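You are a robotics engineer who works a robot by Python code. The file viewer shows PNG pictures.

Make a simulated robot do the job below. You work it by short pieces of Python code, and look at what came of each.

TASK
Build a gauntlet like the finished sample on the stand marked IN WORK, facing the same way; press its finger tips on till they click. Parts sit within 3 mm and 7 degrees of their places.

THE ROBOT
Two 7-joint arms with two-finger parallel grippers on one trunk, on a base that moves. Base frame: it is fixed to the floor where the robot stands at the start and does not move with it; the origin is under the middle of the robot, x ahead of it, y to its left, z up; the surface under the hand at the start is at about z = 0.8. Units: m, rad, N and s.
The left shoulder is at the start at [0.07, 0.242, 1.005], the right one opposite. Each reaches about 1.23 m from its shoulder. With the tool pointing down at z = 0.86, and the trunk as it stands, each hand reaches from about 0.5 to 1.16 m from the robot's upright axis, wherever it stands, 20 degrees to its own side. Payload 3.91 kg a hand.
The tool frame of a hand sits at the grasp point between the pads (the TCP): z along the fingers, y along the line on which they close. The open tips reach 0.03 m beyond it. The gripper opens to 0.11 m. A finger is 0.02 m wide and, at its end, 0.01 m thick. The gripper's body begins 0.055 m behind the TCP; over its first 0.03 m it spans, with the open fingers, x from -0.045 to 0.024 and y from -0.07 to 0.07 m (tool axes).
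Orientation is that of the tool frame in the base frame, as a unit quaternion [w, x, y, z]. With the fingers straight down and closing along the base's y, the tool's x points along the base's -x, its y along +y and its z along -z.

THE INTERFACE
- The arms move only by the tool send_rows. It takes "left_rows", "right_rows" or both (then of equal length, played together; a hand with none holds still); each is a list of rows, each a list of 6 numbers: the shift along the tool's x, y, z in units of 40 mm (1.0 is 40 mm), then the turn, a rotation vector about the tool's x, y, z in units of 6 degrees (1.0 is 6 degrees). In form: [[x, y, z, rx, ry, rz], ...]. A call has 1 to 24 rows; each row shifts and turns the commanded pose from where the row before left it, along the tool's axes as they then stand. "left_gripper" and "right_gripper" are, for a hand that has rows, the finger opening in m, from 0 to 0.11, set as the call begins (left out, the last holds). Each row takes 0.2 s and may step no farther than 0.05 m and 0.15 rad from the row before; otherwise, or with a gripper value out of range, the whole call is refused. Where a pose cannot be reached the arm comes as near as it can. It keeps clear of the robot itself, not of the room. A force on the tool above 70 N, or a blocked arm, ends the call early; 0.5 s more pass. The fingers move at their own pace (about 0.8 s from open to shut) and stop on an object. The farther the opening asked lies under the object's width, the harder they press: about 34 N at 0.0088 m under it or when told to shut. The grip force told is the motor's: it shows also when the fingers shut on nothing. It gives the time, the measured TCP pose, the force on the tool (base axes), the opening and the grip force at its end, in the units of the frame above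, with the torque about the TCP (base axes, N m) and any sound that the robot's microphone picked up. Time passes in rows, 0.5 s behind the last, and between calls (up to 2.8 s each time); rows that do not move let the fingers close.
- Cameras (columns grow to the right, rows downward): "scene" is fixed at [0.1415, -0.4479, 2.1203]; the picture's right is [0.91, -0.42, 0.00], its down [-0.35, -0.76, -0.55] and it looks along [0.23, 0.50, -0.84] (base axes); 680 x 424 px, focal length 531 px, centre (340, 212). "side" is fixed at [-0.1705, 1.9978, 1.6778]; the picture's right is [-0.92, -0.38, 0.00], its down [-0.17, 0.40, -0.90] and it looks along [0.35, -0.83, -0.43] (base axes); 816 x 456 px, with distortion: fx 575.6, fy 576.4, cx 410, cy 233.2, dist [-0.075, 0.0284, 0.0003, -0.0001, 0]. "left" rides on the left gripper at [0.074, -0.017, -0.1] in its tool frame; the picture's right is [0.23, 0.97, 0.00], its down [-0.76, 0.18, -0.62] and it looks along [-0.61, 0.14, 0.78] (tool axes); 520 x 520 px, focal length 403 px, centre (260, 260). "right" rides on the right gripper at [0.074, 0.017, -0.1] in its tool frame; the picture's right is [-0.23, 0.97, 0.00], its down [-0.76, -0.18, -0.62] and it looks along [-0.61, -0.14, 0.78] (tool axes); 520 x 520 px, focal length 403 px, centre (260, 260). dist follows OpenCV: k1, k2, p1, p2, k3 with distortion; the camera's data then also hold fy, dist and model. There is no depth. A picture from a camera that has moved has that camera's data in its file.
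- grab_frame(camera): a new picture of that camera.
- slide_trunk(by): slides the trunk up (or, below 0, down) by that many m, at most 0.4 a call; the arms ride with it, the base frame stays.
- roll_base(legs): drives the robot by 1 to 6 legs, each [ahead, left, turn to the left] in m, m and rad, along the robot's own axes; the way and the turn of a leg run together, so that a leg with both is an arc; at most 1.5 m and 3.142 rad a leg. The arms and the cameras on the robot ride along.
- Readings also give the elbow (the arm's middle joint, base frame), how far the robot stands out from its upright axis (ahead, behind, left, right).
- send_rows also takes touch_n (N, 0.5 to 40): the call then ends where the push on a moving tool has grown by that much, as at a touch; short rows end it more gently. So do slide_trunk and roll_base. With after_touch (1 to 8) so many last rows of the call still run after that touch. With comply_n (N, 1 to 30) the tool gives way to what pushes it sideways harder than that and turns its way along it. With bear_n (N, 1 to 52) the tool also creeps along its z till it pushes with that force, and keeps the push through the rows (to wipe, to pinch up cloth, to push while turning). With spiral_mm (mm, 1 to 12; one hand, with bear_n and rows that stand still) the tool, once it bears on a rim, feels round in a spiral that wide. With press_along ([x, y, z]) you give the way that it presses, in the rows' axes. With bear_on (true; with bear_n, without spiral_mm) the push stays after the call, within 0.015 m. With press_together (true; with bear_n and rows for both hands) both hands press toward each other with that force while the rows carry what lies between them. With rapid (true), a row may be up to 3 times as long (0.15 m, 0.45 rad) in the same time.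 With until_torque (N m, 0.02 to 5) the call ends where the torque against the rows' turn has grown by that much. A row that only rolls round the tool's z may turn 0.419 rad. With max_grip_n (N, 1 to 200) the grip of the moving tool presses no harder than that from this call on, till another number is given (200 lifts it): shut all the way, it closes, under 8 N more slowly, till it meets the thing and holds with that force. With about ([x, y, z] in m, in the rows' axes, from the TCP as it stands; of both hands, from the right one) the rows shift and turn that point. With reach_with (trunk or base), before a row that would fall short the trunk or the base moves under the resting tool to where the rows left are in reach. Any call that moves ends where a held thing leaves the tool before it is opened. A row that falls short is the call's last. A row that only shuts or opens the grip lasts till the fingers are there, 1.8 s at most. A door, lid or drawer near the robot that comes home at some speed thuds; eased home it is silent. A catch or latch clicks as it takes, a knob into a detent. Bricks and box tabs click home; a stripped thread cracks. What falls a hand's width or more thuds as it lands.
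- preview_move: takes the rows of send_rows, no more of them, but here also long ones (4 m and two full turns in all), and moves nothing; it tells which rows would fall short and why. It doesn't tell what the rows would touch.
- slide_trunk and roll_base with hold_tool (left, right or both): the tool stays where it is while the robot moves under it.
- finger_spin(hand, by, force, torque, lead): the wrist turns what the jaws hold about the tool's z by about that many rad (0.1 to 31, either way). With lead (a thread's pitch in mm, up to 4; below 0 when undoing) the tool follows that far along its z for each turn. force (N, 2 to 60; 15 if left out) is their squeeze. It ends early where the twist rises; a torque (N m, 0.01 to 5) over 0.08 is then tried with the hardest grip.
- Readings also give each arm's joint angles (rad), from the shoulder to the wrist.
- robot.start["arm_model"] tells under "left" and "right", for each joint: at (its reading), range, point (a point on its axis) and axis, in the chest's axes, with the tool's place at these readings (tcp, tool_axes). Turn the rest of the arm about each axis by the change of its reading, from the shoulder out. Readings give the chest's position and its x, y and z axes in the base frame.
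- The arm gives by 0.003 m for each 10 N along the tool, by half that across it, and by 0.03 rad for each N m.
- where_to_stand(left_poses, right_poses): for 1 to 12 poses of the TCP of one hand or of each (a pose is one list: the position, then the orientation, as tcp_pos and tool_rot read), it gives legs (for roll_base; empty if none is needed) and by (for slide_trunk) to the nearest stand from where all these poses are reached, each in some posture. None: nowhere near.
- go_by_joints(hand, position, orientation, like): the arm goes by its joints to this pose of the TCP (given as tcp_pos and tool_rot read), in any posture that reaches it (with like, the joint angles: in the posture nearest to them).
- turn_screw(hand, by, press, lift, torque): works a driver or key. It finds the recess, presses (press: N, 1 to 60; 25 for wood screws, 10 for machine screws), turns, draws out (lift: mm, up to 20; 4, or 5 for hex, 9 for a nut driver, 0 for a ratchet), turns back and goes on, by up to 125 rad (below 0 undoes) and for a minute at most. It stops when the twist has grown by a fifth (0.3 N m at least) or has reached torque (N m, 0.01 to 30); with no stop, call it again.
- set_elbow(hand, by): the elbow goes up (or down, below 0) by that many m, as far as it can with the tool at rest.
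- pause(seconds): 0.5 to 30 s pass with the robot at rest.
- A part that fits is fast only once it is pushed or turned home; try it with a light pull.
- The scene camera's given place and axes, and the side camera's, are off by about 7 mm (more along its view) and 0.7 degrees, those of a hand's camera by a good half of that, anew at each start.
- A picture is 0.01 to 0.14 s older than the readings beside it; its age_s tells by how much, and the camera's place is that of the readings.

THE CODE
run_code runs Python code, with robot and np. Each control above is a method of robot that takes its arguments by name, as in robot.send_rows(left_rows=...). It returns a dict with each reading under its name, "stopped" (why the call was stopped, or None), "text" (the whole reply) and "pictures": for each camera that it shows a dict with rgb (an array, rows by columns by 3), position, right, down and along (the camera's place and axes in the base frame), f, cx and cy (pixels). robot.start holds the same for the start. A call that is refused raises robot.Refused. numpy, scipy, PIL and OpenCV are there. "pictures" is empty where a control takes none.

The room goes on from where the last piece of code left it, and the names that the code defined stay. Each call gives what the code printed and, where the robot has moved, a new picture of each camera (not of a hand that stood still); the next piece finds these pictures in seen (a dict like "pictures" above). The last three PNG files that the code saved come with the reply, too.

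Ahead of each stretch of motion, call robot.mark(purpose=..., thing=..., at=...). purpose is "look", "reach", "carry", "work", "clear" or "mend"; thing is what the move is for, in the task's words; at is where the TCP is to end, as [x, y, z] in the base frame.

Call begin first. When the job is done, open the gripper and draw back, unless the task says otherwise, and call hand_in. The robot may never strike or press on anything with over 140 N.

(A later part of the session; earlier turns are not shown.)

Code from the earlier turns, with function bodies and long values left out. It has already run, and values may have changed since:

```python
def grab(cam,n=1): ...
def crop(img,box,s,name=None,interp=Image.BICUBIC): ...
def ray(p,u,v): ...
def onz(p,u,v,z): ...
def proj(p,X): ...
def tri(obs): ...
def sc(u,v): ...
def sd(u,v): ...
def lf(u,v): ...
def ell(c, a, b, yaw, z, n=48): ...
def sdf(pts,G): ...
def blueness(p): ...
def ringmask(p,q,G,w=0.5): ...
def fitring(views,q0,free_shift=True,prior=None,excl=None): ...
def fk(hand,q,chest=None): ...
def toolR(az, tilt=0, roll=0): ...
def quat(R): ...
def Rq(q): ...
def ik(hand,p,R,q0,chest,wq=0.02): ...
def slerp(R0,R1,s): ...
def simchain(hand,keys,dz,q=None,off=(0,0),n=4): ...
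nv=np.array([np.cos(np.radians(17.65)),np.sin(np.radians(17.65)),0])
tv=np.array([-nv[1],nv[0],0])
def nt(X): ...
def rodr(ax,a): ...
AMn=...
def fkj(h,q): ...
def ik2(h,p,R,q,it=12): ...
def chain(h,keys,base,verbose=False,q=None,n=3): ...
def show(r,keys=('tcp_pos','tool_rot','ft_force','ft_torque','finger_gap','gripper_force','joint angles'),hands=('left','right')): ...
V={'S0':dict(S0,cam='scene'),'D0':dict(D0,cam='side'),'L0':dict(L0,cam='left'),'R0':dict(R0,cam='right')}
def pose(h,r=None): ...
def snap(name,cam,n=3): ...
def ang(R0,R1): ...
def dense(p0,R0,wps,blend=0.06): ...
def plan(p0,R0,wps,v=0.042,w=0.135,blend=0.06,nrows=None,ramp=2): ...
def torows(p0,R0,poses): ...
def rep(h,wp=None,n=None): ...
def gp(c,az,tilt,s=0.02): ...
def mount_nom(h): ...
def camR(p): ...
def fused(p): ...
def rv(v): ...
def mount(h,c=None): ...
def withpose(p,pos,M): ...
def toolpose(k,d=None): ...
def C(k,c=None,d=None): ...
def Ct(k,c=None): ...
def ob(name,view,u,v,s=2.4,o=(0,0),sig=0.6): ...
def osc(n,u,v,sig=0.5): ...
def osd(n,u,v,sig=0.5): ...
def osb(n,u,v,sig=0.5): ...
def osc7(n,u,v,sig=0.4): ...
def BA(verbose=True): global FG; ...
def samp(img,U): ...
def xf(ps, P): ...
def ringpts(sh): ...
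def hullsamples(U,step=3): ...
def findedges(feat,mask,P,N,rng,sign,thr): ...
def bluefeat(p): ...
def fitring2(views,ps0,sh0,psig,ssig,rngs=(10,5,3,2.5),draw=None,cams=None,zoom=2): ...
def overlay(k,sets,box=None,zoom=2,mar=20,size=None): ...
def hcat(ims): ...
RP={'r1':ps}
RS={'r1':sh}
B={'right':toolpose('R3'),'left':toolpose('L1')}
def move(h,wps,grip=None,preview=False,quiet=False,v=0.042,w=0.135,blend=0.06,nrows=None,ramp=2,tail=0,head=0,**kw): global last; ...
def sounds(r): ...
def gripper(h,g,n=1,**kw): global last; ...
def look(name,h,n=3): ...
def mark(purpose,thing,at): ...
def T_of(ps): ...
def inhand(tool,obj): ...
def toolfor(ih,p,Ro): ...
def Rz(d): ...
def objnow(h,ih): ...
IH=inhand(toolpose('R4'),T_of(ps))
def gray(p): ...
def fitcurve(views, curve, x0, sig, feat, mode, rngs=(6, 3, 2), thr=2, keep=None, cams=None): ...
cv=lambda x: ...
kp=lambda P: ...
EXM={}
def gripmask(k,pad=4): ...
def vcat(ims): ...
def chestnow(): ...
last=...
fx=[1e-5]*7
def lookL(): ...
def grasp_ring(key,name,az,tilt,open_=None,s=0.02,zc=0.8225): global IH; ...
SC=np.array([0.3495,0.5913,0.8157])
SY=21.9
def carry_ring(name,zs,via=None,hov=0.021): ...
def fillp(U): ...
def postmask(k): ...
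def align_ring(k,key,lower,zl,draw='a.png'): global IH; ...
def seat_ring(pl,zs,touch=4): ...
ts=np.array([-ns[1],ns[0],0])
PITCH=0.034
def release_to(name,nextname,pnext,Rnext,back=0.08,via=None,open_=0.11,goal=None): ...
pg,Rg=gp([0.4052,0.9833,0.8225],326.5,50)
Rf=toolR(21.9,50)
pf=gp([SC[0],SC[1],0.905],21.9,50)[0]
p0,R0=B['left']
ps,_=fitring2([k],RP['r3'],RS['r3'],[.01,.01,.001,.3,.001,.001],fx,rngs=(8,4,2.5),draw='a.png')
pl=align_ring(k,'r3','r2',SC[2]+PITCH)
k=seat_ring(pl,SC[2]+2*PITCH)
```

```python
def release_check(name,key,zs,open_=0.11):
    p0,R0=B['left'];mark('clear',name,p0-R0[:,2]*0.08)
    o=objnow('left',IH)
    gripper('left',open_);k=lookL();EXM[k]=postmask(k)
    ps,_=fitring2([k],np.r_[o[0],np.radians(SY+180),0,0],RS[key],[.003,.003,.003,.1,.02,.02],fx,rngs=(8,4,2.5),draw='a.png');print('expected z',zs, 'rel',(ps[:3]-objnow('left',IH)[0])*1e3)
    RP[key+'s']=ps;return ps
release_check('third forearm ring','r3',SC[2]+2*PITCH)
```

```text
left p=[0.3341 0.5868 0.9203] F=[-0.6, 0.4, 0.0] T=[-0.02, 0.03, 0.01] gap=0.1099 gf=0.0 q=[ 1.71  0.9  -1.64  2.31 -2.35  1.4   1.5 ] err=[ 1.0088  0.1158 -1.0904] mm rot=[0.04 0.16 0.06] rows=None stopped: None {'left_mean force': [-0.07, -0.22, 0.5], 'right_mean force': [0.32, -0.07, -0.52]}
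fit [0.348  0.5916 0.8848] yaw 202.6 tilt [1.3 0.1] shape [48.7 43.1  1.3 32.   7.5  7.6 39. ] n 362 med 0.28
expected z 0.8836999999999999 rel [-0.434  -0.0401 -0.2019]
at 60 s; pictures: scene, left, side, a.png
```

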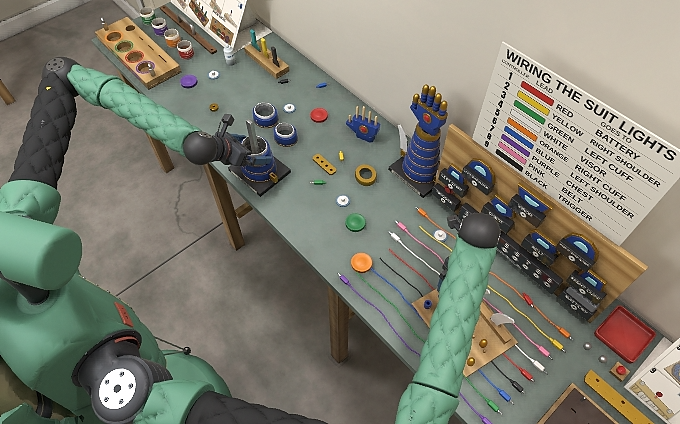

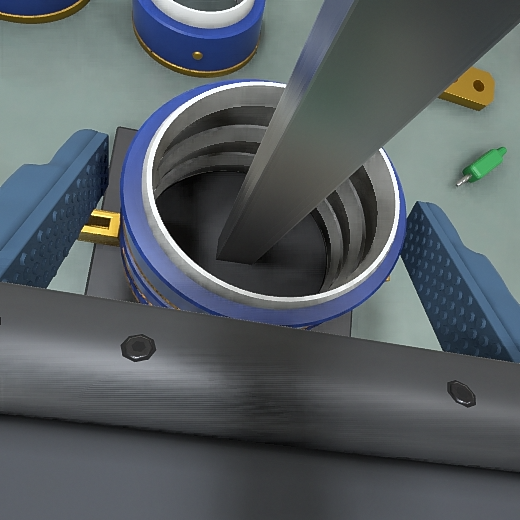

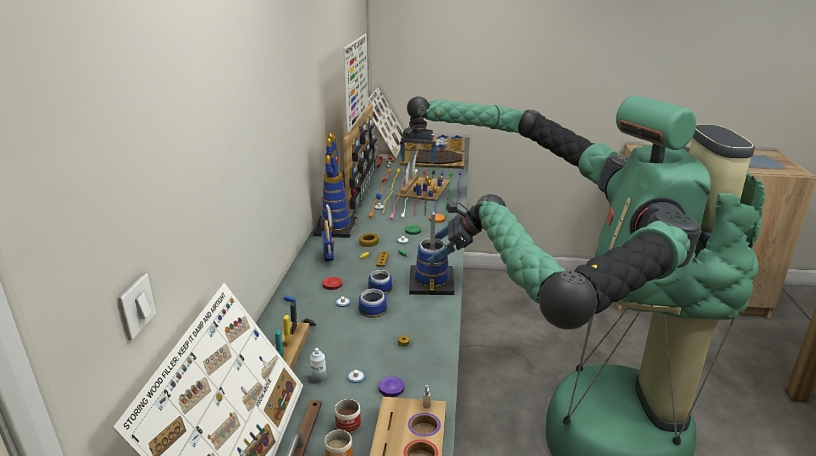

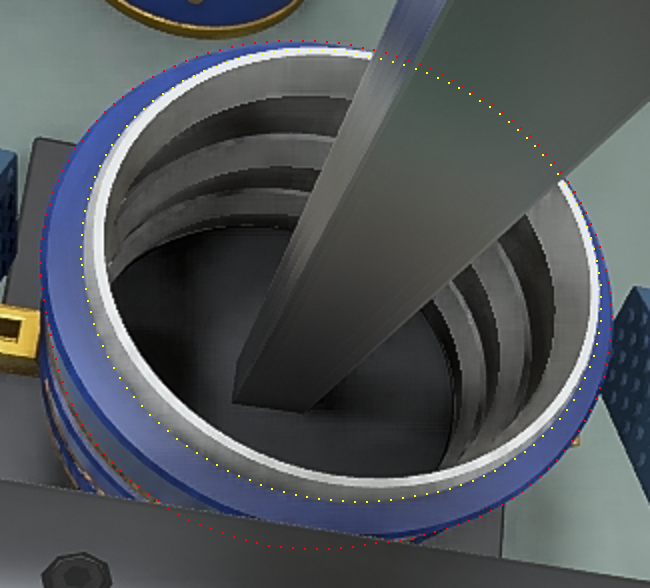

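```python
def boxpts(x,y,z,st_=0.008):
    g=[np.linspace(a,b,max(2,int((b-a)/st_)+1)) for a,b in(x,y,z)];P=np.stack(np.meshgrid(*g),-1).reshape(-1,3)
    e=np.zeros(len(P),bool)
    for i,(a,b) in enumerate((x,y,z)): e|=np.isclose(P[:,i],a)|np.isclose(P[:,i],b)
    return P[e]
def grippts(h,gap):
    s=1 if h=='right' else -1;g=gap/2
    parts={'finger':np.r_[boxpts((-.01,.01),(g,g+.011),(0,.03),.005),boxpts((-.01,.01),(-g-.011,-g),(0,.03),.005),boxpts((-.01,.01),(g,g+.018),(-.055,0),.005),boxpts((-.01,.01),(-g-.018,-g),(-.055,0),.005)],
     'body':np.r_[boxpts((-.045,.024),(-.07,.07),(-.085,-.055)),boxpts((-.05,.045),(-.06,.06),(-.24,-.085),.015)],
     'cam':boxpts((.055,.1),(s*.017-.022,s*.017+.022),(-.13,-.088))}
    return parts
def obstdist(P,o):
    if o[0]=='cyl':
        _,x,y,r,zt=o;dr=np.hypot(P[:,0]-x,P[:,1]-y)-r
    else:
        _,x,y,yaw,hx,hy,zt=o;Q=np.abs((P-[x,y,0])@Rz(yaw))[:,:2]-[hx,hy];dr=np.linalg.norm(np.maximum(Q,0),axis=1)+np.minimum(Q.max(1),0)
    dz=P[:,2]-zt
    return np.where((dr>0)&(dz>0),np.hypot(dr,dz),np.maximum(dr,dz))
def ntp(n,t): return tuple((n*nv+t*tv)[:2])
OB={'table':('box',*ntp(0.67,0.3),17.65,0.27,2,0.802),'post':('box',SC[0],SC[1],SY,.006,.01,1.024),'plate':('box',SC[0],SC[1],SY,.065,.075,.816),
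 'stack':('cyl',SC[0],SC[1],0.05,0.924),'sock':('box',SC[0],SC[1],SY,.006,.082,.843),'r5':('cyl',.475,.684,.04,.841),'hand':('box',.707,.58,25,.014,.06,.935),
 'sample':('cyl',.80,.372,.06,1.155),'sfin':('box',.80,.372,17.65,.005,.11,.935),'board':('box',*ntp(0.83,-0.27),17.65,.035,.3,1.105),'wall':('box',*ntp(1.04,0.3),17.65,.1,2,3),
 'bottle':('cyl',.425,1.113,.016,.885),'rack':('box',*ntp(.81,.85),17.65,.03,.13,.93)}
def clear(h,wps,gap,start=None,skip=(),held=None,**kw):
    p0,R0=start or B[h];ps=plan(p0,R0,wps,0.01,0.04,**kw);G=grippts(h,gap);best={}
    if held is not None: G['held']=held
    for i,(p,R) in enumerate(ps):
        for gn,Q in G.items():
            P=Q@R.T+p
            for on,o in OB.items():
                if on in skip: continue
                d=obstdist(P,o).min()
                if d<best.get((gn,on),(9,))[0]: best[(gn,on)]=(d,i/len(ps))
    print('clearance:',[(k,round(v[0]*1e3),round(v[1],2)) for k,v in sorted(best.items(),key=lambda kv:kv[1][0])[:6]])
pg,Rg=gp([0.4464,0.7918,0.8225],291.5,50)
p0,R0=B['left']
w=[(p0-R0[:,2]*0.08,R0,0.04),((0.275,0.68,1.0),toolR(-15,50),0.08),(pg+[0,0,0.1],Rg)]
clear('left',w,0.11);move('left',w,preview=True);
```

```text
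clearance: [(('finger', 'stack'), 4, 0.0), (('body', 'stack'), 31, 0.0), (('cam', 'post'), 33, 0.0), (('body', 'post'), 40, 0.0), (('finger', 'post'), 40, 0.38), (('finger', 'sock'), 51, 0.0)]
15 rows; every row is in reach
at 60 s; pictures: scene, side
```

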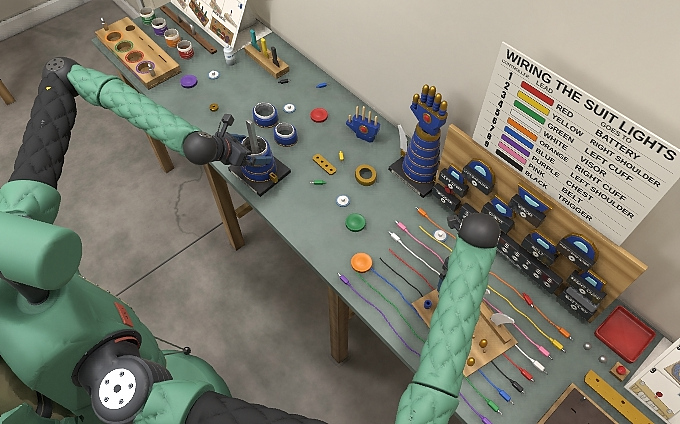

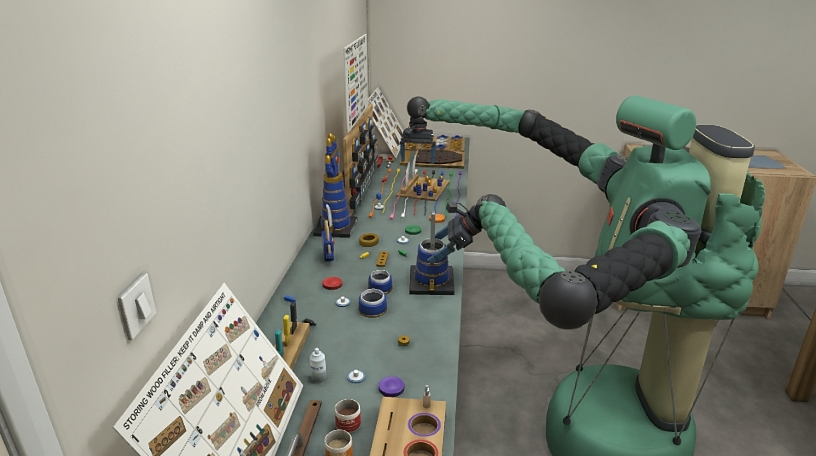

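```python
mark('reach','fourth forearm ring',pg)
move('left',w);k=lookL()
ps,_=fitring2([k],RP['r4'],RS['r4'],[.01,.01,.001,.3,.001,.001],fx,rngs=(8,4,2.5));RP['r4']=ps
assert np.linalg.norm(ps[:2]-[0.4464,0.7918])<0.004
kh=k
az4=np.degrees(ps[3])+90
k=grasp_ring('r4','fourth forearm ring',az4,50)
assert abs(last['left_finger_gap']-0.0785)<0.003
ps,sh=fitring2([kh,k,'L6','R5'],RP['r4'],RS['r4'],[.005,.005,.002,.1,.001,.001],[.002]*7,rngs=(5,3,2.5))
```

```text
left p=[0.4382 0.8061 0.9352] F=[-0.1, 0.2, 0.3] T=[0.01, 0.01, 0.02] gap=0.1099 gf=0.1 q=[ 1.53  0.96 -1.4   1.45 -0.83  1.28 -1.13] err=[-2.5849  0.0452 -0.1558] mm rot=[-0.31  0.3   0.09] rows=15 stopped: None {}
fit [0.4456 0.794  0.8012] yaw 200.0 tilt [-0.  0.] shape [44.2 39.2  1.3 32.   7.5  7.6 39. ] n 219 med 0.23
left p=[0.4433 0.8105 0.8352] F=[0.1, -0.4, 0.3] T=[0.02, 0.0, 0.02] gap=0.1099 gf=0.0 q=[ 1.43  0.95 -1.44  1.42 -0.84  1.21 -1.26] err=[ 2.9497  2.1286 -0.1558] mm rot=[ 0.13 -0.1   0.37] rows=7 stopped: None {}
left p=[0.4433 0.8103 0.8349] F=[-0.5, 0.6, 0.8] T=[-0.02, 0.0, 0.04] gap=0.0783 gf=14.3 q=[ 1.43  0.95 -1.44  1.42 -0.84  1.21 -1.26] err=[ 2.9497  1.9286 -0.4558] mm rot=[-0.02 -0.31  0.37] rows=None stopped: None {'left_mean force': [-0.1, 0.01, 0.09], 'right_mean force': [-0.04, 0.06, -0.12]}
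fit [0.4487 0.7946 0.8014] yaw 198.2 tilt [0.3 0.1] shape [44.2 39.2  1.3 32.   7.5  7.6 39. ] n 365 med 0.25
[-0.0147 -0.      0.0338]
fit [0.4463 0.793  0.7988] yaw 200.0 tilt [-0. -0.] shape [43.9 39.2  1.4 33.2  6.8  7.3 38.6] n 650 med 0.46
at 67 s; pictures: scene, left, side, a.png
```

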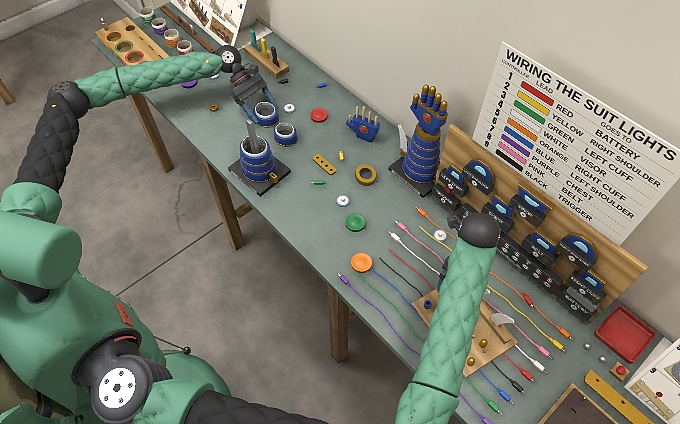

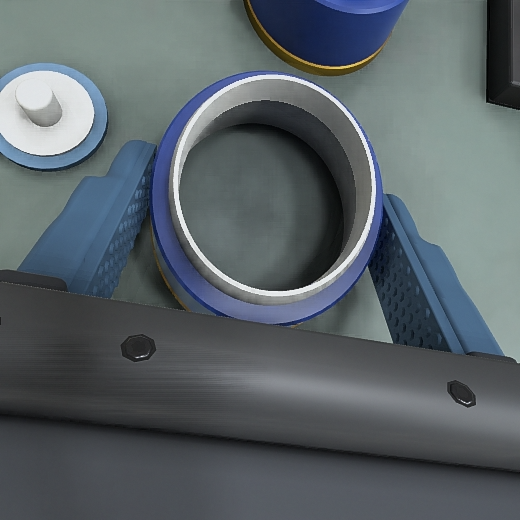

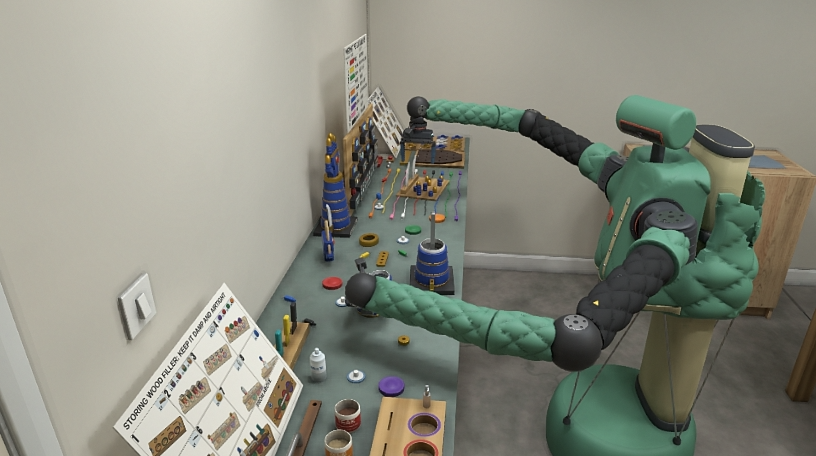

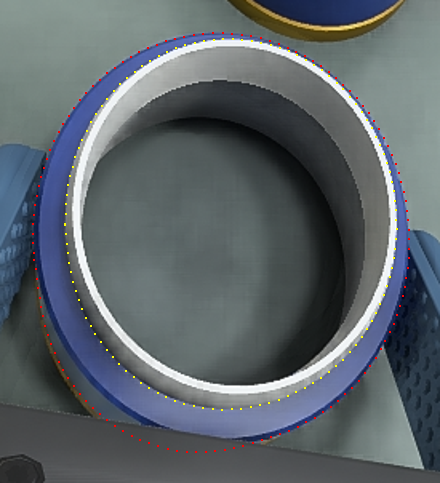

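```python
IH=(IH[0],IH[1]@Rz(1.0))
k=carry_ring('fourth forearm ring',SC[2]+3*PITCH,via=np.array([0.425,0.75]))
pl=align_ring(k,'r4','r3',SC[2]+2*PITCH+0.0005)
```

```text
18 every row is in reach
left p=[0.3421 0.6065 0.9703] F=[0.2, 0.3, 0.2] T=[-0.02, -0.01, -0.02] gap=0.0782 gf=19.7 q=[ 1.63  1.03 -1.46  1.96 -0.95  0.98 -0.73] err=[-0.6968 -0.1806 -1.2484] mm rot=[ 0.11 -0.19 -0.16] rows=18 stopped: None {}
fit [0.3485 0.5906 0.9377] yaw 200.7 tilt [ 0.2 -0.2] shape [44.2 39.2  1.3 32.   7.5  7.6 39. ] n 275 med 0.25
held shift [-0.007   0.0509 -0.0114] -0.9264286111067365
fit [0.3487 0.5916 0.8847] yaw 201.9 tilt [-0. -0.] shape [48.7 43.1  1.3 32.   7.5  7.6 39. ] n 97 med 0.25
offset held-lower (mm) [-0.1794 -1.073  53.0203]
at 71 s; pictures: scene, left, side, a.png
```

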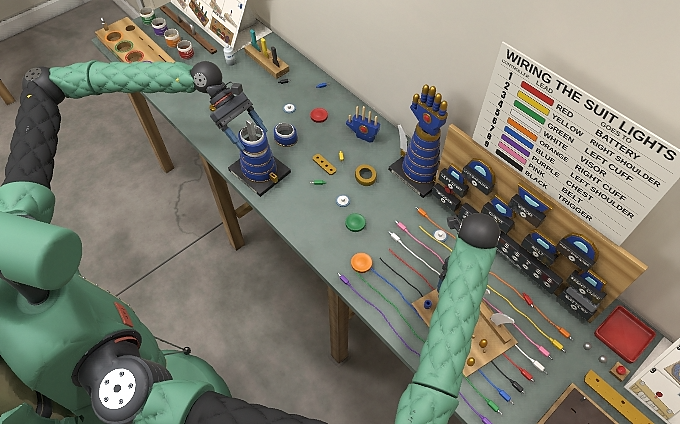

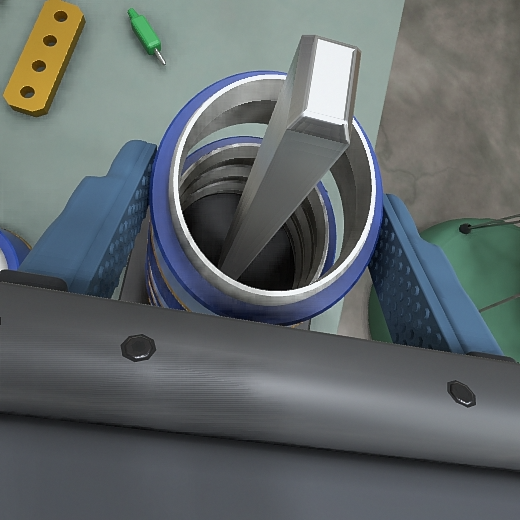

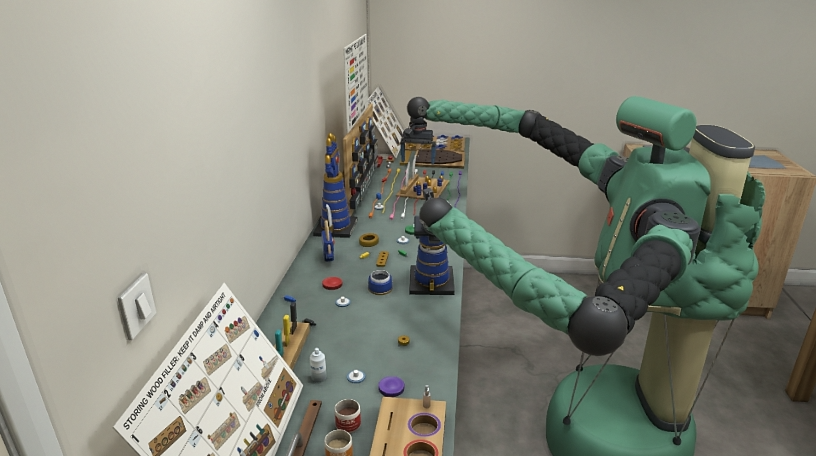

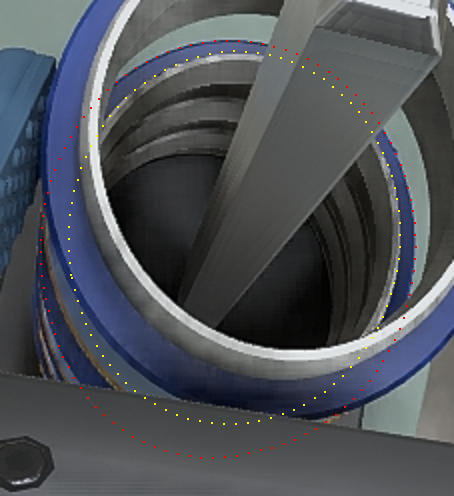

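```python
kpost=k
k=seat_ring(pl,SC[2]+3*PITCH+0.0005)
z=objnow('left',IH)[0][2];assert abs(z-(SC[2]+3*PITCH+0.0005))<0.0028
ps=release_check('fourth forearm ring','r4',SC[2]+3*PITCH,open_=0.095)
OB['stack']=('cyl',SC[0],SC[1],0.046,0.958)
pg,Rg=gp([0.475,0.684,0.8225],298,50)
p0,R0=B['left']
w=[(p0-R0[:,2]*0.08,R0,0.04),((0.42,0.72,0.99),toolR(295,50),0.06),(pg+[0,0,0.09],Rg)]
clear('left',w+[(pg,Rg)],0.095,skip=('r5','table'))
```

```text
left p=[0.3413 0.6079 0.9515] F=[-0.4, 0.5, 1.4] T=[-0.05, -0.08, -0.02] gap=0.0782 gf=19.9 q=[ 1.6   1.04 -1.47  1.96 -0.97  0.96 -0.73] err=[-0.6779  0.893   3.4516] mm rot=[0.18 0.   0.23] rows=8 stopped: stopped in row 8 (left hand): the force on the tool changed by as much as was asked; the commanded pose now lies on the row's line, as far along as the tool got {'stopped in row 8 (left hand)': "the force on the tool changed by as much as was asked; the commanded pose now lies on the row's line, as far along as the tool got"}
ring now [0.3477 0.5921 0.9187] expected 0.9181999999999999
left p=[0.3413 0.6072 0.9501] F=[0.1, -0.5, -0.7] T=[0.03, -0.01, 0.0] gap=0.0949 gf=0.0 q=[ 1.6   1.04 -1.47  1.96 -0.97  0.96 -0.73] err=[ 0.4007 -0.1558 -1.4834] mm rot=[ 0.13  0.2  -0.14] rows=None stopped: None {'left_mean force': [0.06, 0.27, 0.65], 'right_mean force': [-0.23, -0.16, -0.18]}
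fit [0.3479 0.5918 0.9186] yaw 201.3 tilt [ 0.7 -0.1] shape [44.2 39.2  1.3 32.   7.5  7.6 39. ] n 351 med 0.25
expected z 0.9177 rel [ 0.2722 -0.2155  0.9779]
clearance: [(('finger', 'stack'), 0, 0.03), (('finger', 'plate'), 22, 0.97), (('body', 'stack'), 32, 0.0), (('body', 'post'), 37, 0.0), (('finger', 'post'), 40, 0.0), (('body', 'plate'), 46, 0.97)]
at 75 s; pictures: scene, left, side, a.png
```

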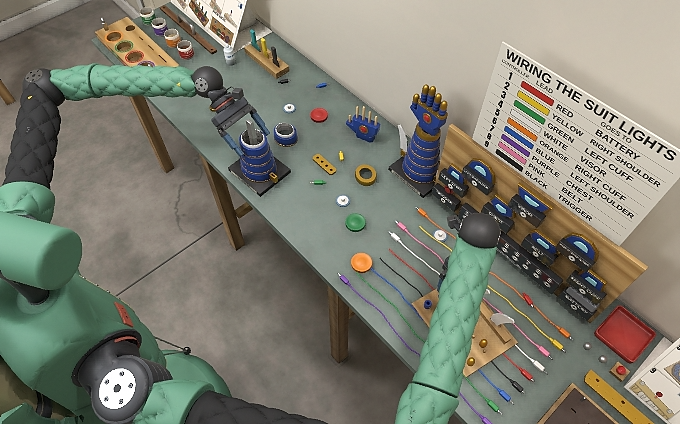

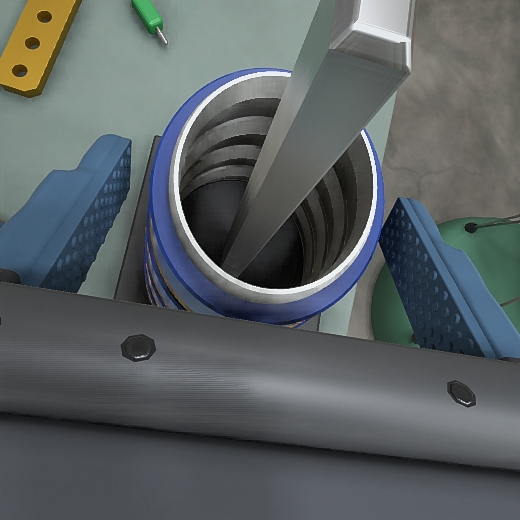

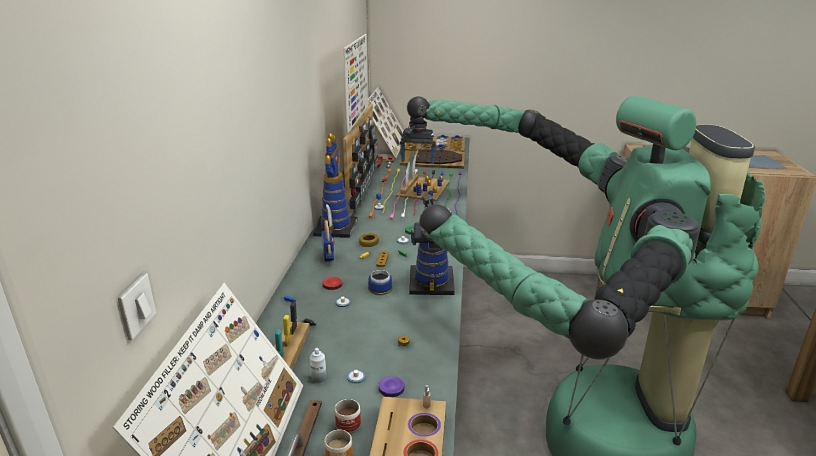

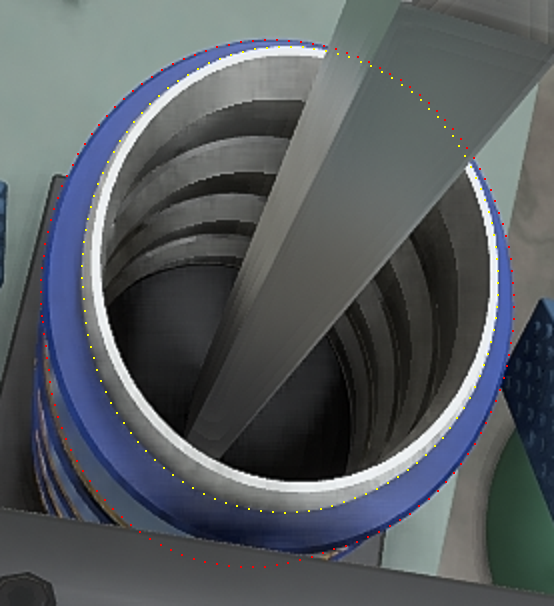

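```python
mark('reach','fifth forearm ring',pg)
move('left',w);k=lookL()
ps,_=fitring2([k],RP['r5'],RS['r5'],[.01,.01,.001,.3,.001,.001],fx,rngs=(8,4,2.5));RP['r5']=ps
assert np.linalg.norm(ps[:2]-[0.475,0.684])<0.004
k=grasp_ring('r5','fifth forearm ring',298,50)
assert abs(last['left_finger_gap']-0.0705)<0.003
IH=(IH[0],IH[1]@Rz(1.0))
k=carry_ring('fifth forearm ring',SC[2]+4*PITCH,via=np.array([0.46,0.675]))
pl=align_ring(k,'r5','r4',SC[2]+3*PITCH+0.0005)
```

```text
left p=[0.4689 0.698  0.924 ] F=[0.2, 0.3, 0.1] T=[-0.02, 0.01, -0.02] gap=0.0949 gf=0.0 q=[ 1.56  0.9  -1.46  1.59 -0.94  1.05 -0.89] err=[ 1.0927  0.4725 -1.3558] mm rot=[-0.08  0.51  0.04] rows=9 stopped: None {}
fit [0.4737 0.6838 0.8014] yaw 207.3 tilt [-0. -0.] shape [39.7 35.2  1.3 32.   7.5  7.6 39. ] n 231 med 0.24
left p=[0.4695 0.6966 0.8349] F=[-0.5, -0.3, -0.6] T=[-0.01, -0.01, 0.01] gap=0.0949 gf=0.1 q=[ 1.46  0.9  -1.48  1.6  -0.96  0.96 -0.96] err=[ 3.0218 -0.6886 -0.4558] mm rot=[-0.23  0.06  0.13] rows=7 stopped: None {}
left p=[0.4677 0.6955 0.8339] F=[-0.3, -0.3, 1.1] T=[-0.03, -0.03, -0.01] gap=0.0701 gf=15.6 q=[ 1.46  0.9  -1.48  1.6  -0.96  0.96 -0.97] err=[ 1.2218 -1.7886 -1.4558] mm rot=[-0.32 -0.19  0.04] rows=None stopped: None {'left_mean force': [-0.09, 0.11, 0.21], 'right_mean force': [0.2, -0.12, -0.02]}
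fit [0.4747 0.6834 0.8009] yaw 206.3 tilt [0.5 0.1] shape [39.7 35.2  1.3 32.   7.5  7.6 39. ] n 321 med 0.25
[-0.0165 -0.0001  0.0324]
15 every row is in reach
left p=[0.3418 0.6024 1.0056] F=[-0.3, 0.6, 0.0] T=[0.0, -0.06, 0.01] gap=0.0699 gf=20.3 q=[ 1.66  1.02 -1.43  1.95 -0.93  1.02 -0.7 ] err=[-2.0007 -2.5565 -0.3294] mm rot=[ 0.44 -0.07  0.  ] rows=15 stopped: None {}
fit [0.3472 0.5895 0.9718] yaw 200.9 tilt [ 0.4 -0. ] shape [39.7 35.2  1.3 32.   7.5  7.6 39. ] n 313 med 0.25
held shift [-0.0547 -0.0021  0.033 ] -1.0154979459388365
fit [0.3479 0.5917 0.9182] yaw 201.9 tilt [-0. -0.] shape [44.2 39.2  1.3 32.   7.5  7.6 39. ] n 91 med 0.25
offset held-lower (mm) [-0.6705 -2.2091 53.504 ]
at 84 s; pictures: scene, left, side, a.png
```

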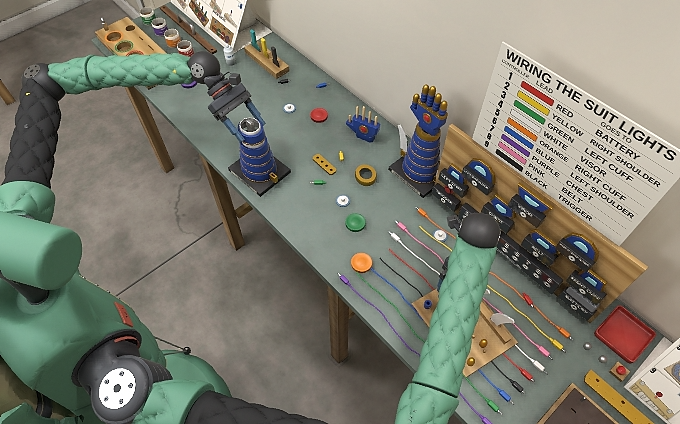

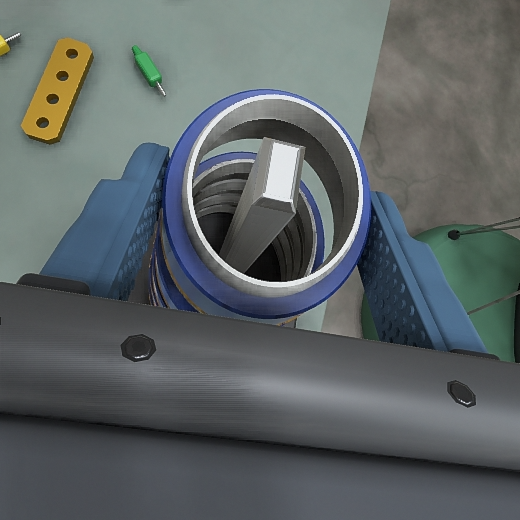

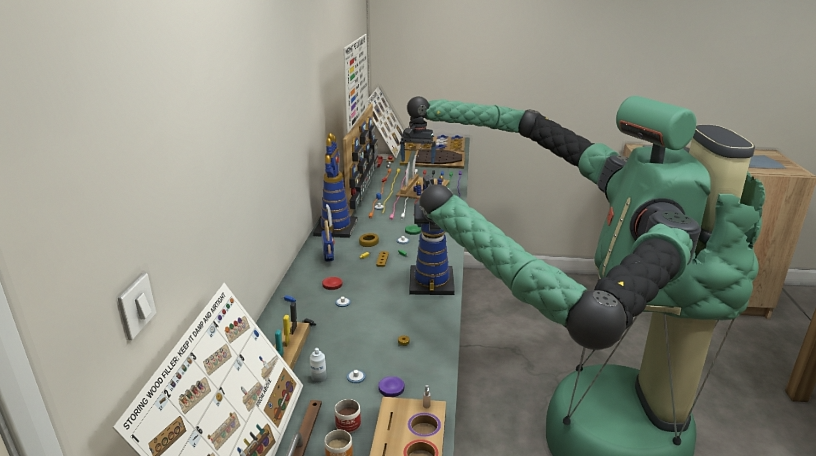

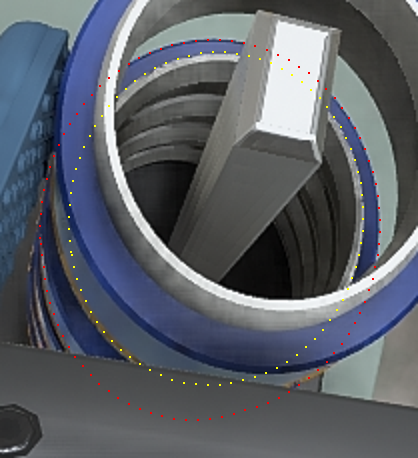

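```python
kpost2=k
k=seat_ring(pl,SC[2]+4*PITCH+0.0005)
z=objnow('left',IH)[0][2];assert abs(z-(SC[2]+4*PITCH+0.0005))<0.0028
ps=release_check('fifth forearm ring','r5',SC[2]+4*PITCH,open_=0.09)
OB['stack']=('cyl',SC[0],SC[1],0.046,0.992);del OB['r5']
def goldfeat(p):
    a=p['avg'].astype(float);return (a[...,0]-a[...,2])/(a.max(2)+30)*1.6
def hullfit(views,pts,x0,sig,feat,sign=-1,rngs=(8,4,2.5),thr=0.1,keep=None,cams=None):
    return fitcurve(views,pts,x0,sig,feat,sign,rngs,thr,keep,cams)
wo=lambda x:np.r_[ell(x[:2],x[4],x[5],x[3],x[2],72),ell(x[:2],x[4]-x[7],x[5]-x[7],x[3],x[2]+x[6],72)]
best=None
for y0 in(0,0.8,1.6,2.4):
    xw=hullfit(['R1','L0','S0','D0'],wo,np.array([.64,.43,.8015,y0,.034,.030,.015,0]),[.01,.01,.0007,1,.004,.004,.004,.001],goldfeat);print(xw,np.degrees(xw[3]))
hcat([overlay(k,[hullsamples(proj(C(k),wo(xw)),4)[0]],size=330,mar=8) for k in('R1','L0','S0','D0')]).save('b.png')
```

```text
left p=[0.3449 0.6077 0.9849] F=[-0.8, -0.2, 3.3] T=[0.02, -0.01, -0.01] gap=0.0699 gf=19.9 q=[ 1.62  1.03 -1.44  1.94 -0.93  1.01 -0.72] err=[2.6988 2.3484 2.4706] mm rot=[-0.04  0.13  0.04] rows=8 stopped: None {}
ring now [0.3497 0.5931 0.9519] expected 0.9521999999999999
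left p=[0.3452 0.6079 0.9848] F=[0.2, 0.7, 0.0] T=[0.0, 0.01, -0.05] gap=0.0895 gf=0.0 q=[ 1.62  1.03 -1.44  1.94 -0.93  1.01 -0.72] err=[ 1.1282  1.1177 -0.2853] mm rot=[ 0.04  0.11 -0.03] rows=None stopped: None {'left_mean force': [-0.08, -0.28, 0.66], 'right_mean force': [0.16, -0.03, 0.04]}
fit [0.348  0.593  0.9524] yaw 200.9 tilt [0.7 0.1] shape [39.7 35.2  1.3 32.   7.5  7.6 39. ] n 329 med 0.25
expected z 0.9517 rel [-1.6829 -0.8769  0.2987]
n [60, 36, 28, 22] med 0.2
[ 0.6408  0.4283  0.8015 -0.0551  0.0365  0.0319  0.0157 -0.0003] -3.1562235626334925
n [60, 36, 28, 22] med 0.22
[ 0.6408  0.4283  0.8015 -0.0596  0.0365  0.032   0.0157 -0.0002] -3.412171435868863
n [60, 35, 28, 22] med 0.14
[ 0.6409  0.4282  0.8015  1.5136  0.0321  0.0366  0.0155 -0.0003] 86.72129250701465
n [60, 35, 28, 22] med 0.18
[ 0.6407  0.4283  0.8015  3.0702  0.0365  0.0319  0.0159 -0.0002] 175.91056683256352
at 87 s; pictures: scene, left, side, a.png, b.png
```

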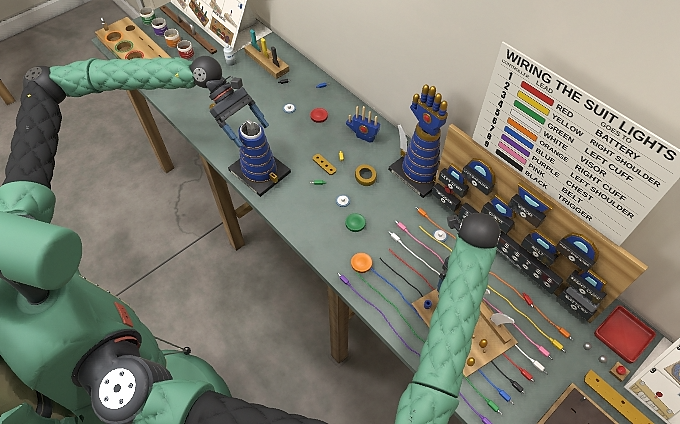

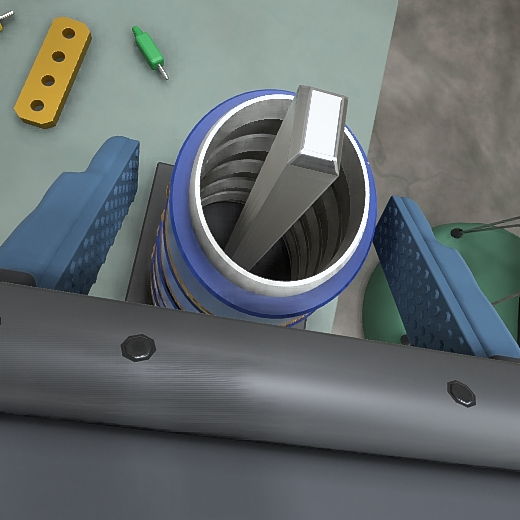

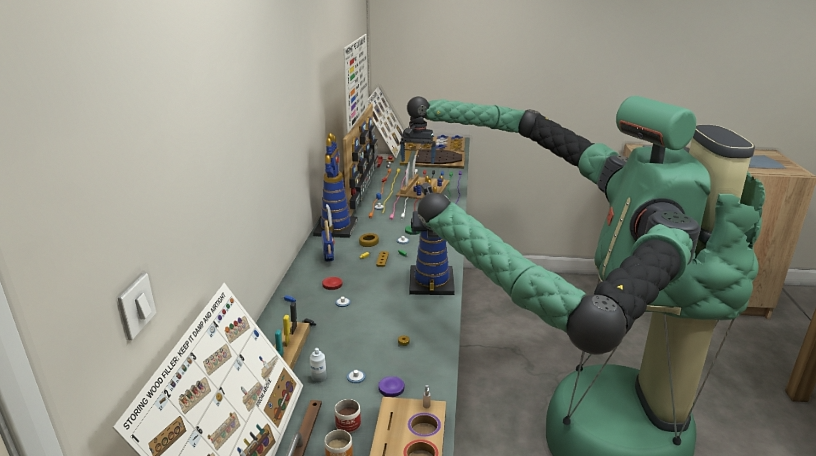

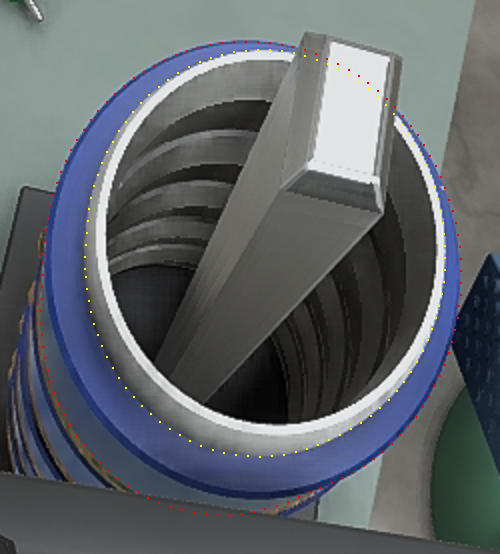

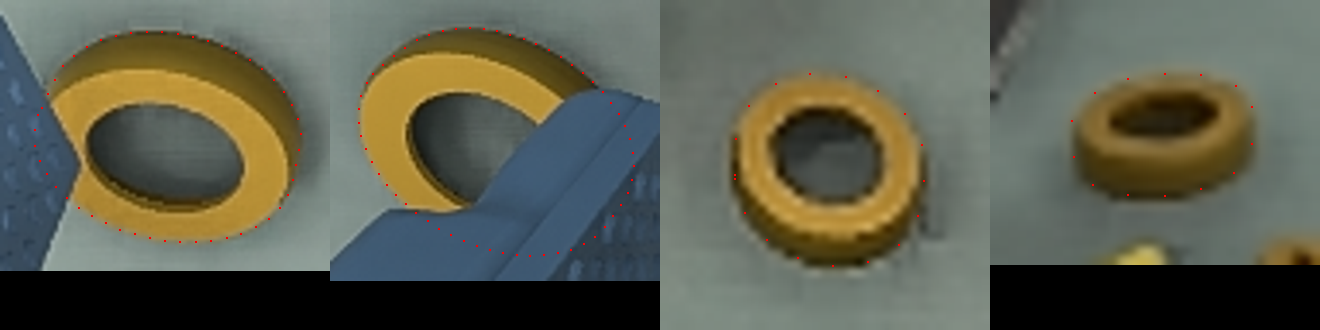

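```python
xw=np.array([0.6408,0.4283,0.8015,np.radians(176.7),0.0365,0.032,0.0157,0])
cen=np.array([0.8003,0.3715,0]);print(nt(cen))
bc=tri([(C('S0'),375+670/9,75+460/9),(C('D0'),305+328/8,125+113/8)])[0];bc2=tri([(C('S0'),375+697/9,75+440/9),(C('D0'),305+305/8,125+110/8)])[0];print(nt(bc),nt(bc2))
def visible(h,p,R,X):
    mp,mR=mount(h);c=withpose(V['L2'],p+R@mp,R@mR);U=proj(c,X);out=[]
    for x,u in zip(X,U):
        s=np.linspace(0,0.98,300)[:,None];P=c['position']+(x-c['position'])*s
        N=P@nv;T=P@tv
        brd=((N>nt(bc)[0])&(N<nt(bc)[0]+0.013)&(T<nt(bc)[1])&(P[:,2]<bc[2])).any()
        f=np.clip((P[:,2]-.816)/.17,0,1);dn=N-cen@nv;dt=T-cen@tv
        body=(((dn/(.051-.019*f))**2+(dt/(.0577-.021*f))**2<1)&(P[:,2]<1.0)).any()|((abs(dn)<.012)&(dt>-.045)&(dt<.065)&(P[:,2]<1.15)&(P[:,2]>1.0)).any()
        inimg=0<u[0]<520 and 0<u[1]<281+u[0]*80/520
        out.append(('B' if brd else 'S' if body else 'g' if not inimg else 'ok',int(u[0]),int(u[1])))
    return out
X=np.array([cen-ts*t_+[0,0,z] for t_,z in((.07,.845),(.07,.87),(.08,.9),(.104,.93))])
cp,cR=chestnow()
for pos,az,tilt in[((0.62,0.44,1.08),177,0),((0.62,0.44,1.15),177,0),((0.64,0.44,1.12),177,-15),((0.60,0.45,1.05),177,-20),((0.62,0.44,1.08),-20,55),((0.64,0.43,1.1),-30,50),((0.64,0.43,1.1),-60,50)]:
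    R=toolR(az,tilt);q=np.array(last['left_joint angles']);p0,R0,_,_=fkj('left',q)
    pt,Rt=cR.T@(np.array(pos)-cp),cR.T@R
    for s in np.linspace(0,1,8)[1:]: q,e,P=ik2('left',p0+(pt-p0)*s,slerp(R0,Rt,s),q,10)
    print(pos,az,tilt,visible('left',np.array(pos),R,X),q.round(2),round(e,3))
```

```text
[0.8753 0.1114 0.    ]
[0.8425 0.0268 1.1041] [0.853  0.0261 1.1051]
(0.62, 0.44, 1.08) 177 0 [('ok', 98, 242), ('ok', 90, 257), ('ok', 69, 278), ('g', 30, 304)] [ 1.92  0.13 -1.67  1.   -1.25  1.71 -2.67] 0.0
(0.62, 0.44, 1.15) 177 0 [('ok', 117, 206), ('ok', 110, 218), ('ok', 93, 235), ('ok', 61, 254)] [ 1.99  0.09 -1.67  0.89 -1.2   1.78 -2.72] 0.0
(0.64, 0.44, 1.12) 177 -15 [('ok', 119, 123), ('ok', 113, 138), ('ok', 94, 158), ('ok', 60, 181)] [ 1.94  0.18 -1.6   1.08 -1.39  1.53 -2.63] 0.0
(0.6, 0.45, 1.05) 177 -20 [('ok', 99, 170), ('ok', 92, 188), ('ok', 72, 213), ('ok', 37, 240)] [ 1.88  0.32 -1.61  1.36 -1.51  1.4  -2.49] 0.0
(0.62, 0.44, 1.08) -20 55 [('S', 303, 109), ('ok', 310, 93), ('ok', 329, 69), ('ok', 363, 36)] [ 1.76  0.46 -1.49  1.57 -1.86  0.87  0.57] 0.0
(0.64, 0.43, 1.1) -30 50 [('S', 266, 95), ('ok', 271, 81), ('ok', 286, 55), ('ok', 316, 19)] [ 1.77  0.41 -1.46  1.43 -1.58  0.92  0.22] 0.0
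(0.64, 0.43, 1.1) -60 50 [('S', 153, 87), ('S', 151, 71), ('ok', 152, 39), ('g', 162, -9)] [ 1.7   0.36 -1.35  1.23 -1.11  1.09 -0.55] 0.0
at 87 s; pictures: none, as the robot has not moved
```

```python
def armclear(h,wps,start=None,q=None,verbose=True,skip=('table','plate','wall'),**kw):
    cp,cR=chestnow();q=np.array(last[h+'_joint angles']) if q is None else q
    p0,R0=start or B[h];ps=plan(p0,R0,wps,0.03,0.1,**kw);best={};rg=AMn[h]['rg'];mg=(9,);emax=0
    for i,(p,R) in enumerate(ps):
        q,e,P=ik2(h,cR.T@(p-cp),cR.T@R,q,5);P=P@cR.T+cp;emax=max(emax,e)
        m=np.minimum(q-rg[:,0],rg[:,1]-q)
        if m.min()<mg[0]: mg=(round(m.min(),2),int(m.argmin())+1,round(i/len(ps),2))
        s=np.linspace(0,1,30)[:,None]
        for nm,Q,r in(('fore',P[3]+(P[5]-P[3])*s,0.065-0.018*s[:,0]),('upper',P[1]+(P[3]-P[1])*s,0.07)):
            for on,o in OB.items():
                if on in skip: continue
                d=(obstdist(Q,o)-r).min()
                if d<best.get((nm,on),(9,))[0]: best[(nm,on)]=(d,i/len(ps))
    if verbose: print('arm:',[(k,round(v[0]*1e3),round(v[1],2)) for k,v in sorted(best.items(),key=lambda kv:kv[1][0])[:3]],'joint margin',mg,'err',round(emax,4),'q',q.round(2),'elbow',P[3].round(2))
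    return q
def go(h,w,gap,purpose,thing,at=None,skip=(),held=None,grip=None,minc=0.003,**kw):
    pk={k:v for k,v in kw.items() if k=='blend'}
    clear(h,w,gap,skip=skip,held=held,**pk);armclear(h,w,**pk)
    p0,R0=B[h];ps=plan(p0,R0,w,**pk);k=int(np.ceil(len(ps)/23));sub=ps[k-1::k]+([ps[-1]] if len(ps)%k else [])
    t=robot.preview_move(**{h+'_rows':torows(p0,R0,sub)})['text']
    assert 'every row' in t,t
    mark(purpose,thing,w[-1][0] if at is None else at)
    return move(h,w,grip=grip,**kw)
a=np.radians(-22);pm=np.array([SC[0]-0.28*np.cos(a),SC[1]-0.28*np.sin(a),1.12]);Rm=toolR(-22,96)
p0,R0=B['left']
w=[(p0-R0[:,2]*0.09,R0,0.06),(pm,Rm)]
go('left',w,0.09,'clear','fifth forearm ring',grip=0.11)
kM=lookL();snap('S11','scene',4);snap('D11','side',4)
hcat([crop(V[kM],(130,0,390,330),2.4),crop(V['D11'],(395,195,470,300),7)]).save('a.png')
```

```text
clearance: [(('finger', 'stack'), -2, 0.03), (('body', 'stack'), 32, 0.0), (('finger', 'post'), 38, 0.0), (('body', 'post'), 41, 0.0), (('cam', 'post'), 75, 0.0), (('cam', 'stack'), 94, 0.0)]
arm: [(('fore', 'stack'), 126, 0.0), (('fore', 'post'), 137, 0.0), (('fore', 'sock'), 236, 0.0)] joint margin (np.float64(0.0), 4, 0.94) err 0.0071 q [ 1.39  1.81 -1.15  2.51 -0.89 -0.   -0.46] elbow [-0.56  0.92  1.04]
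Traceback (most recent call last):
  File "code50", line 28, in <module>
    go('left',w,0.09,'clear','fifth forearm ring',grip=0.11)
    ~~^^^^^^^^^^^^^^^^^^^^^^^^^^^^^^^^^^^^^^^^^^^^^^^^^^^^^^
  File "code50", line 22, in go
    assert 'every row' in t,t
           ^^^^^^^^^^^^^^^^
AssertionError: left hand would fall short: row 12 (row 12: joint 4 at its end (1 is at the shoulder); short by 0.008 m and 0.035 rad; the last pose is in reach with the trunk moved by -0.05 m; with reach_with the robot looks for a place from which the rows are in reach)
at 87 s; pictures: scene, side
```

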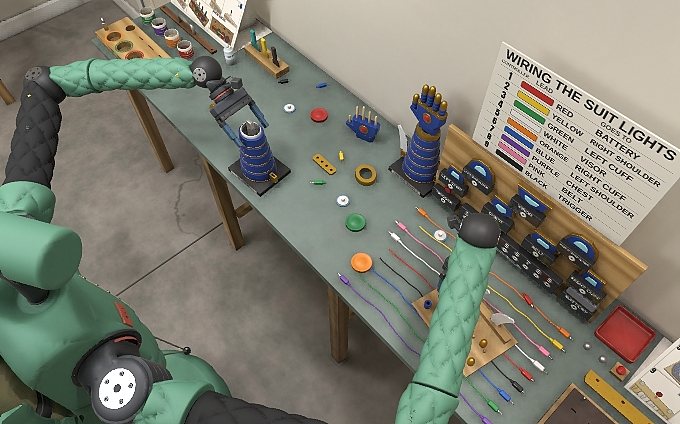

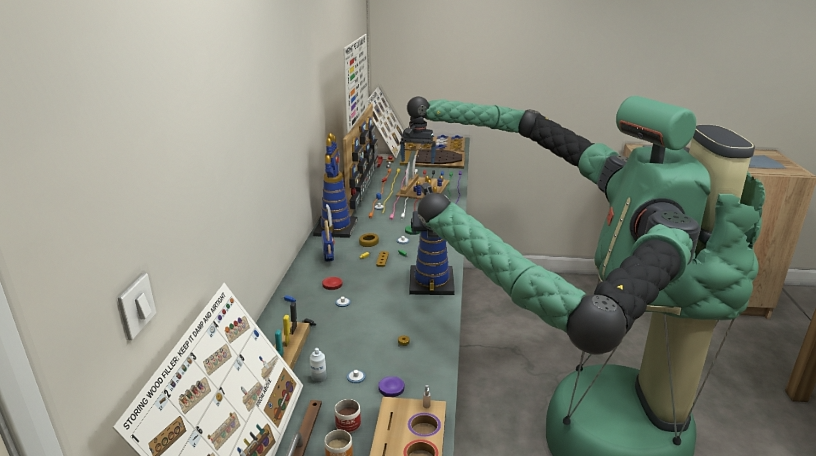

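```python
a=np.radians(-33);pm=np.array([SC[0]-0.29*np.cos(a),SC[1]-0.29*np.sin(a),1.12]);Rm=toolR(-33,95)
w=[(p0-R0[:,2]*0.09,R0,0.06),(pm,Rm)]
go('left',w,0.09,'clear','fifth forearm ring',grip=0.11)
kM=lookL();snap('S11','scene',4);snap('D11','side',4)
hcat([crop(V[kM],(130,0,390,330),2.4),crop(V['D11'],(395,195,470,300),7)]).save('a.png')
```

```text
clearance: [(('finger', 'stack'), -2, 0.03), (('body', 'stack'), 32, 0.0), (('finger', 'post'), 38, 0.0), (('body', 'post'), 41, 0.0), (('cam', 'post'), 75, 0.0), (('cam', 'stack'), 94, 0.0)]
arm: [(('fore', 'stack'), 126, 0.0), (('fore', 'post'), 137, 0.0), (('fore', 'sock'), 236, 0.0)] joint margin (np.float64(0.18), 4, 0.93) err 0.0 q [ 1.53  1.77 -1.3   2.33  0.    0.35 -1.37] elbow [-0.54  0.93  1.02]
left p=[0.1056 0.7494 1.1171] F=[-0.2, -0.1, 0.2] T=[-0.01, 0.03, 0.02] gap=0.1097 gf=0.0 q=[ 1.62  1.76 -1.37  2.35 -0.07  0.33 -1.29] err=[-0.6855  0.1547 -2.9   ] mm rot=[-0.27  0.09  0.17] rows=11 stopped: None {}
at 91 s; pictures: scene, left, side, a.png
```

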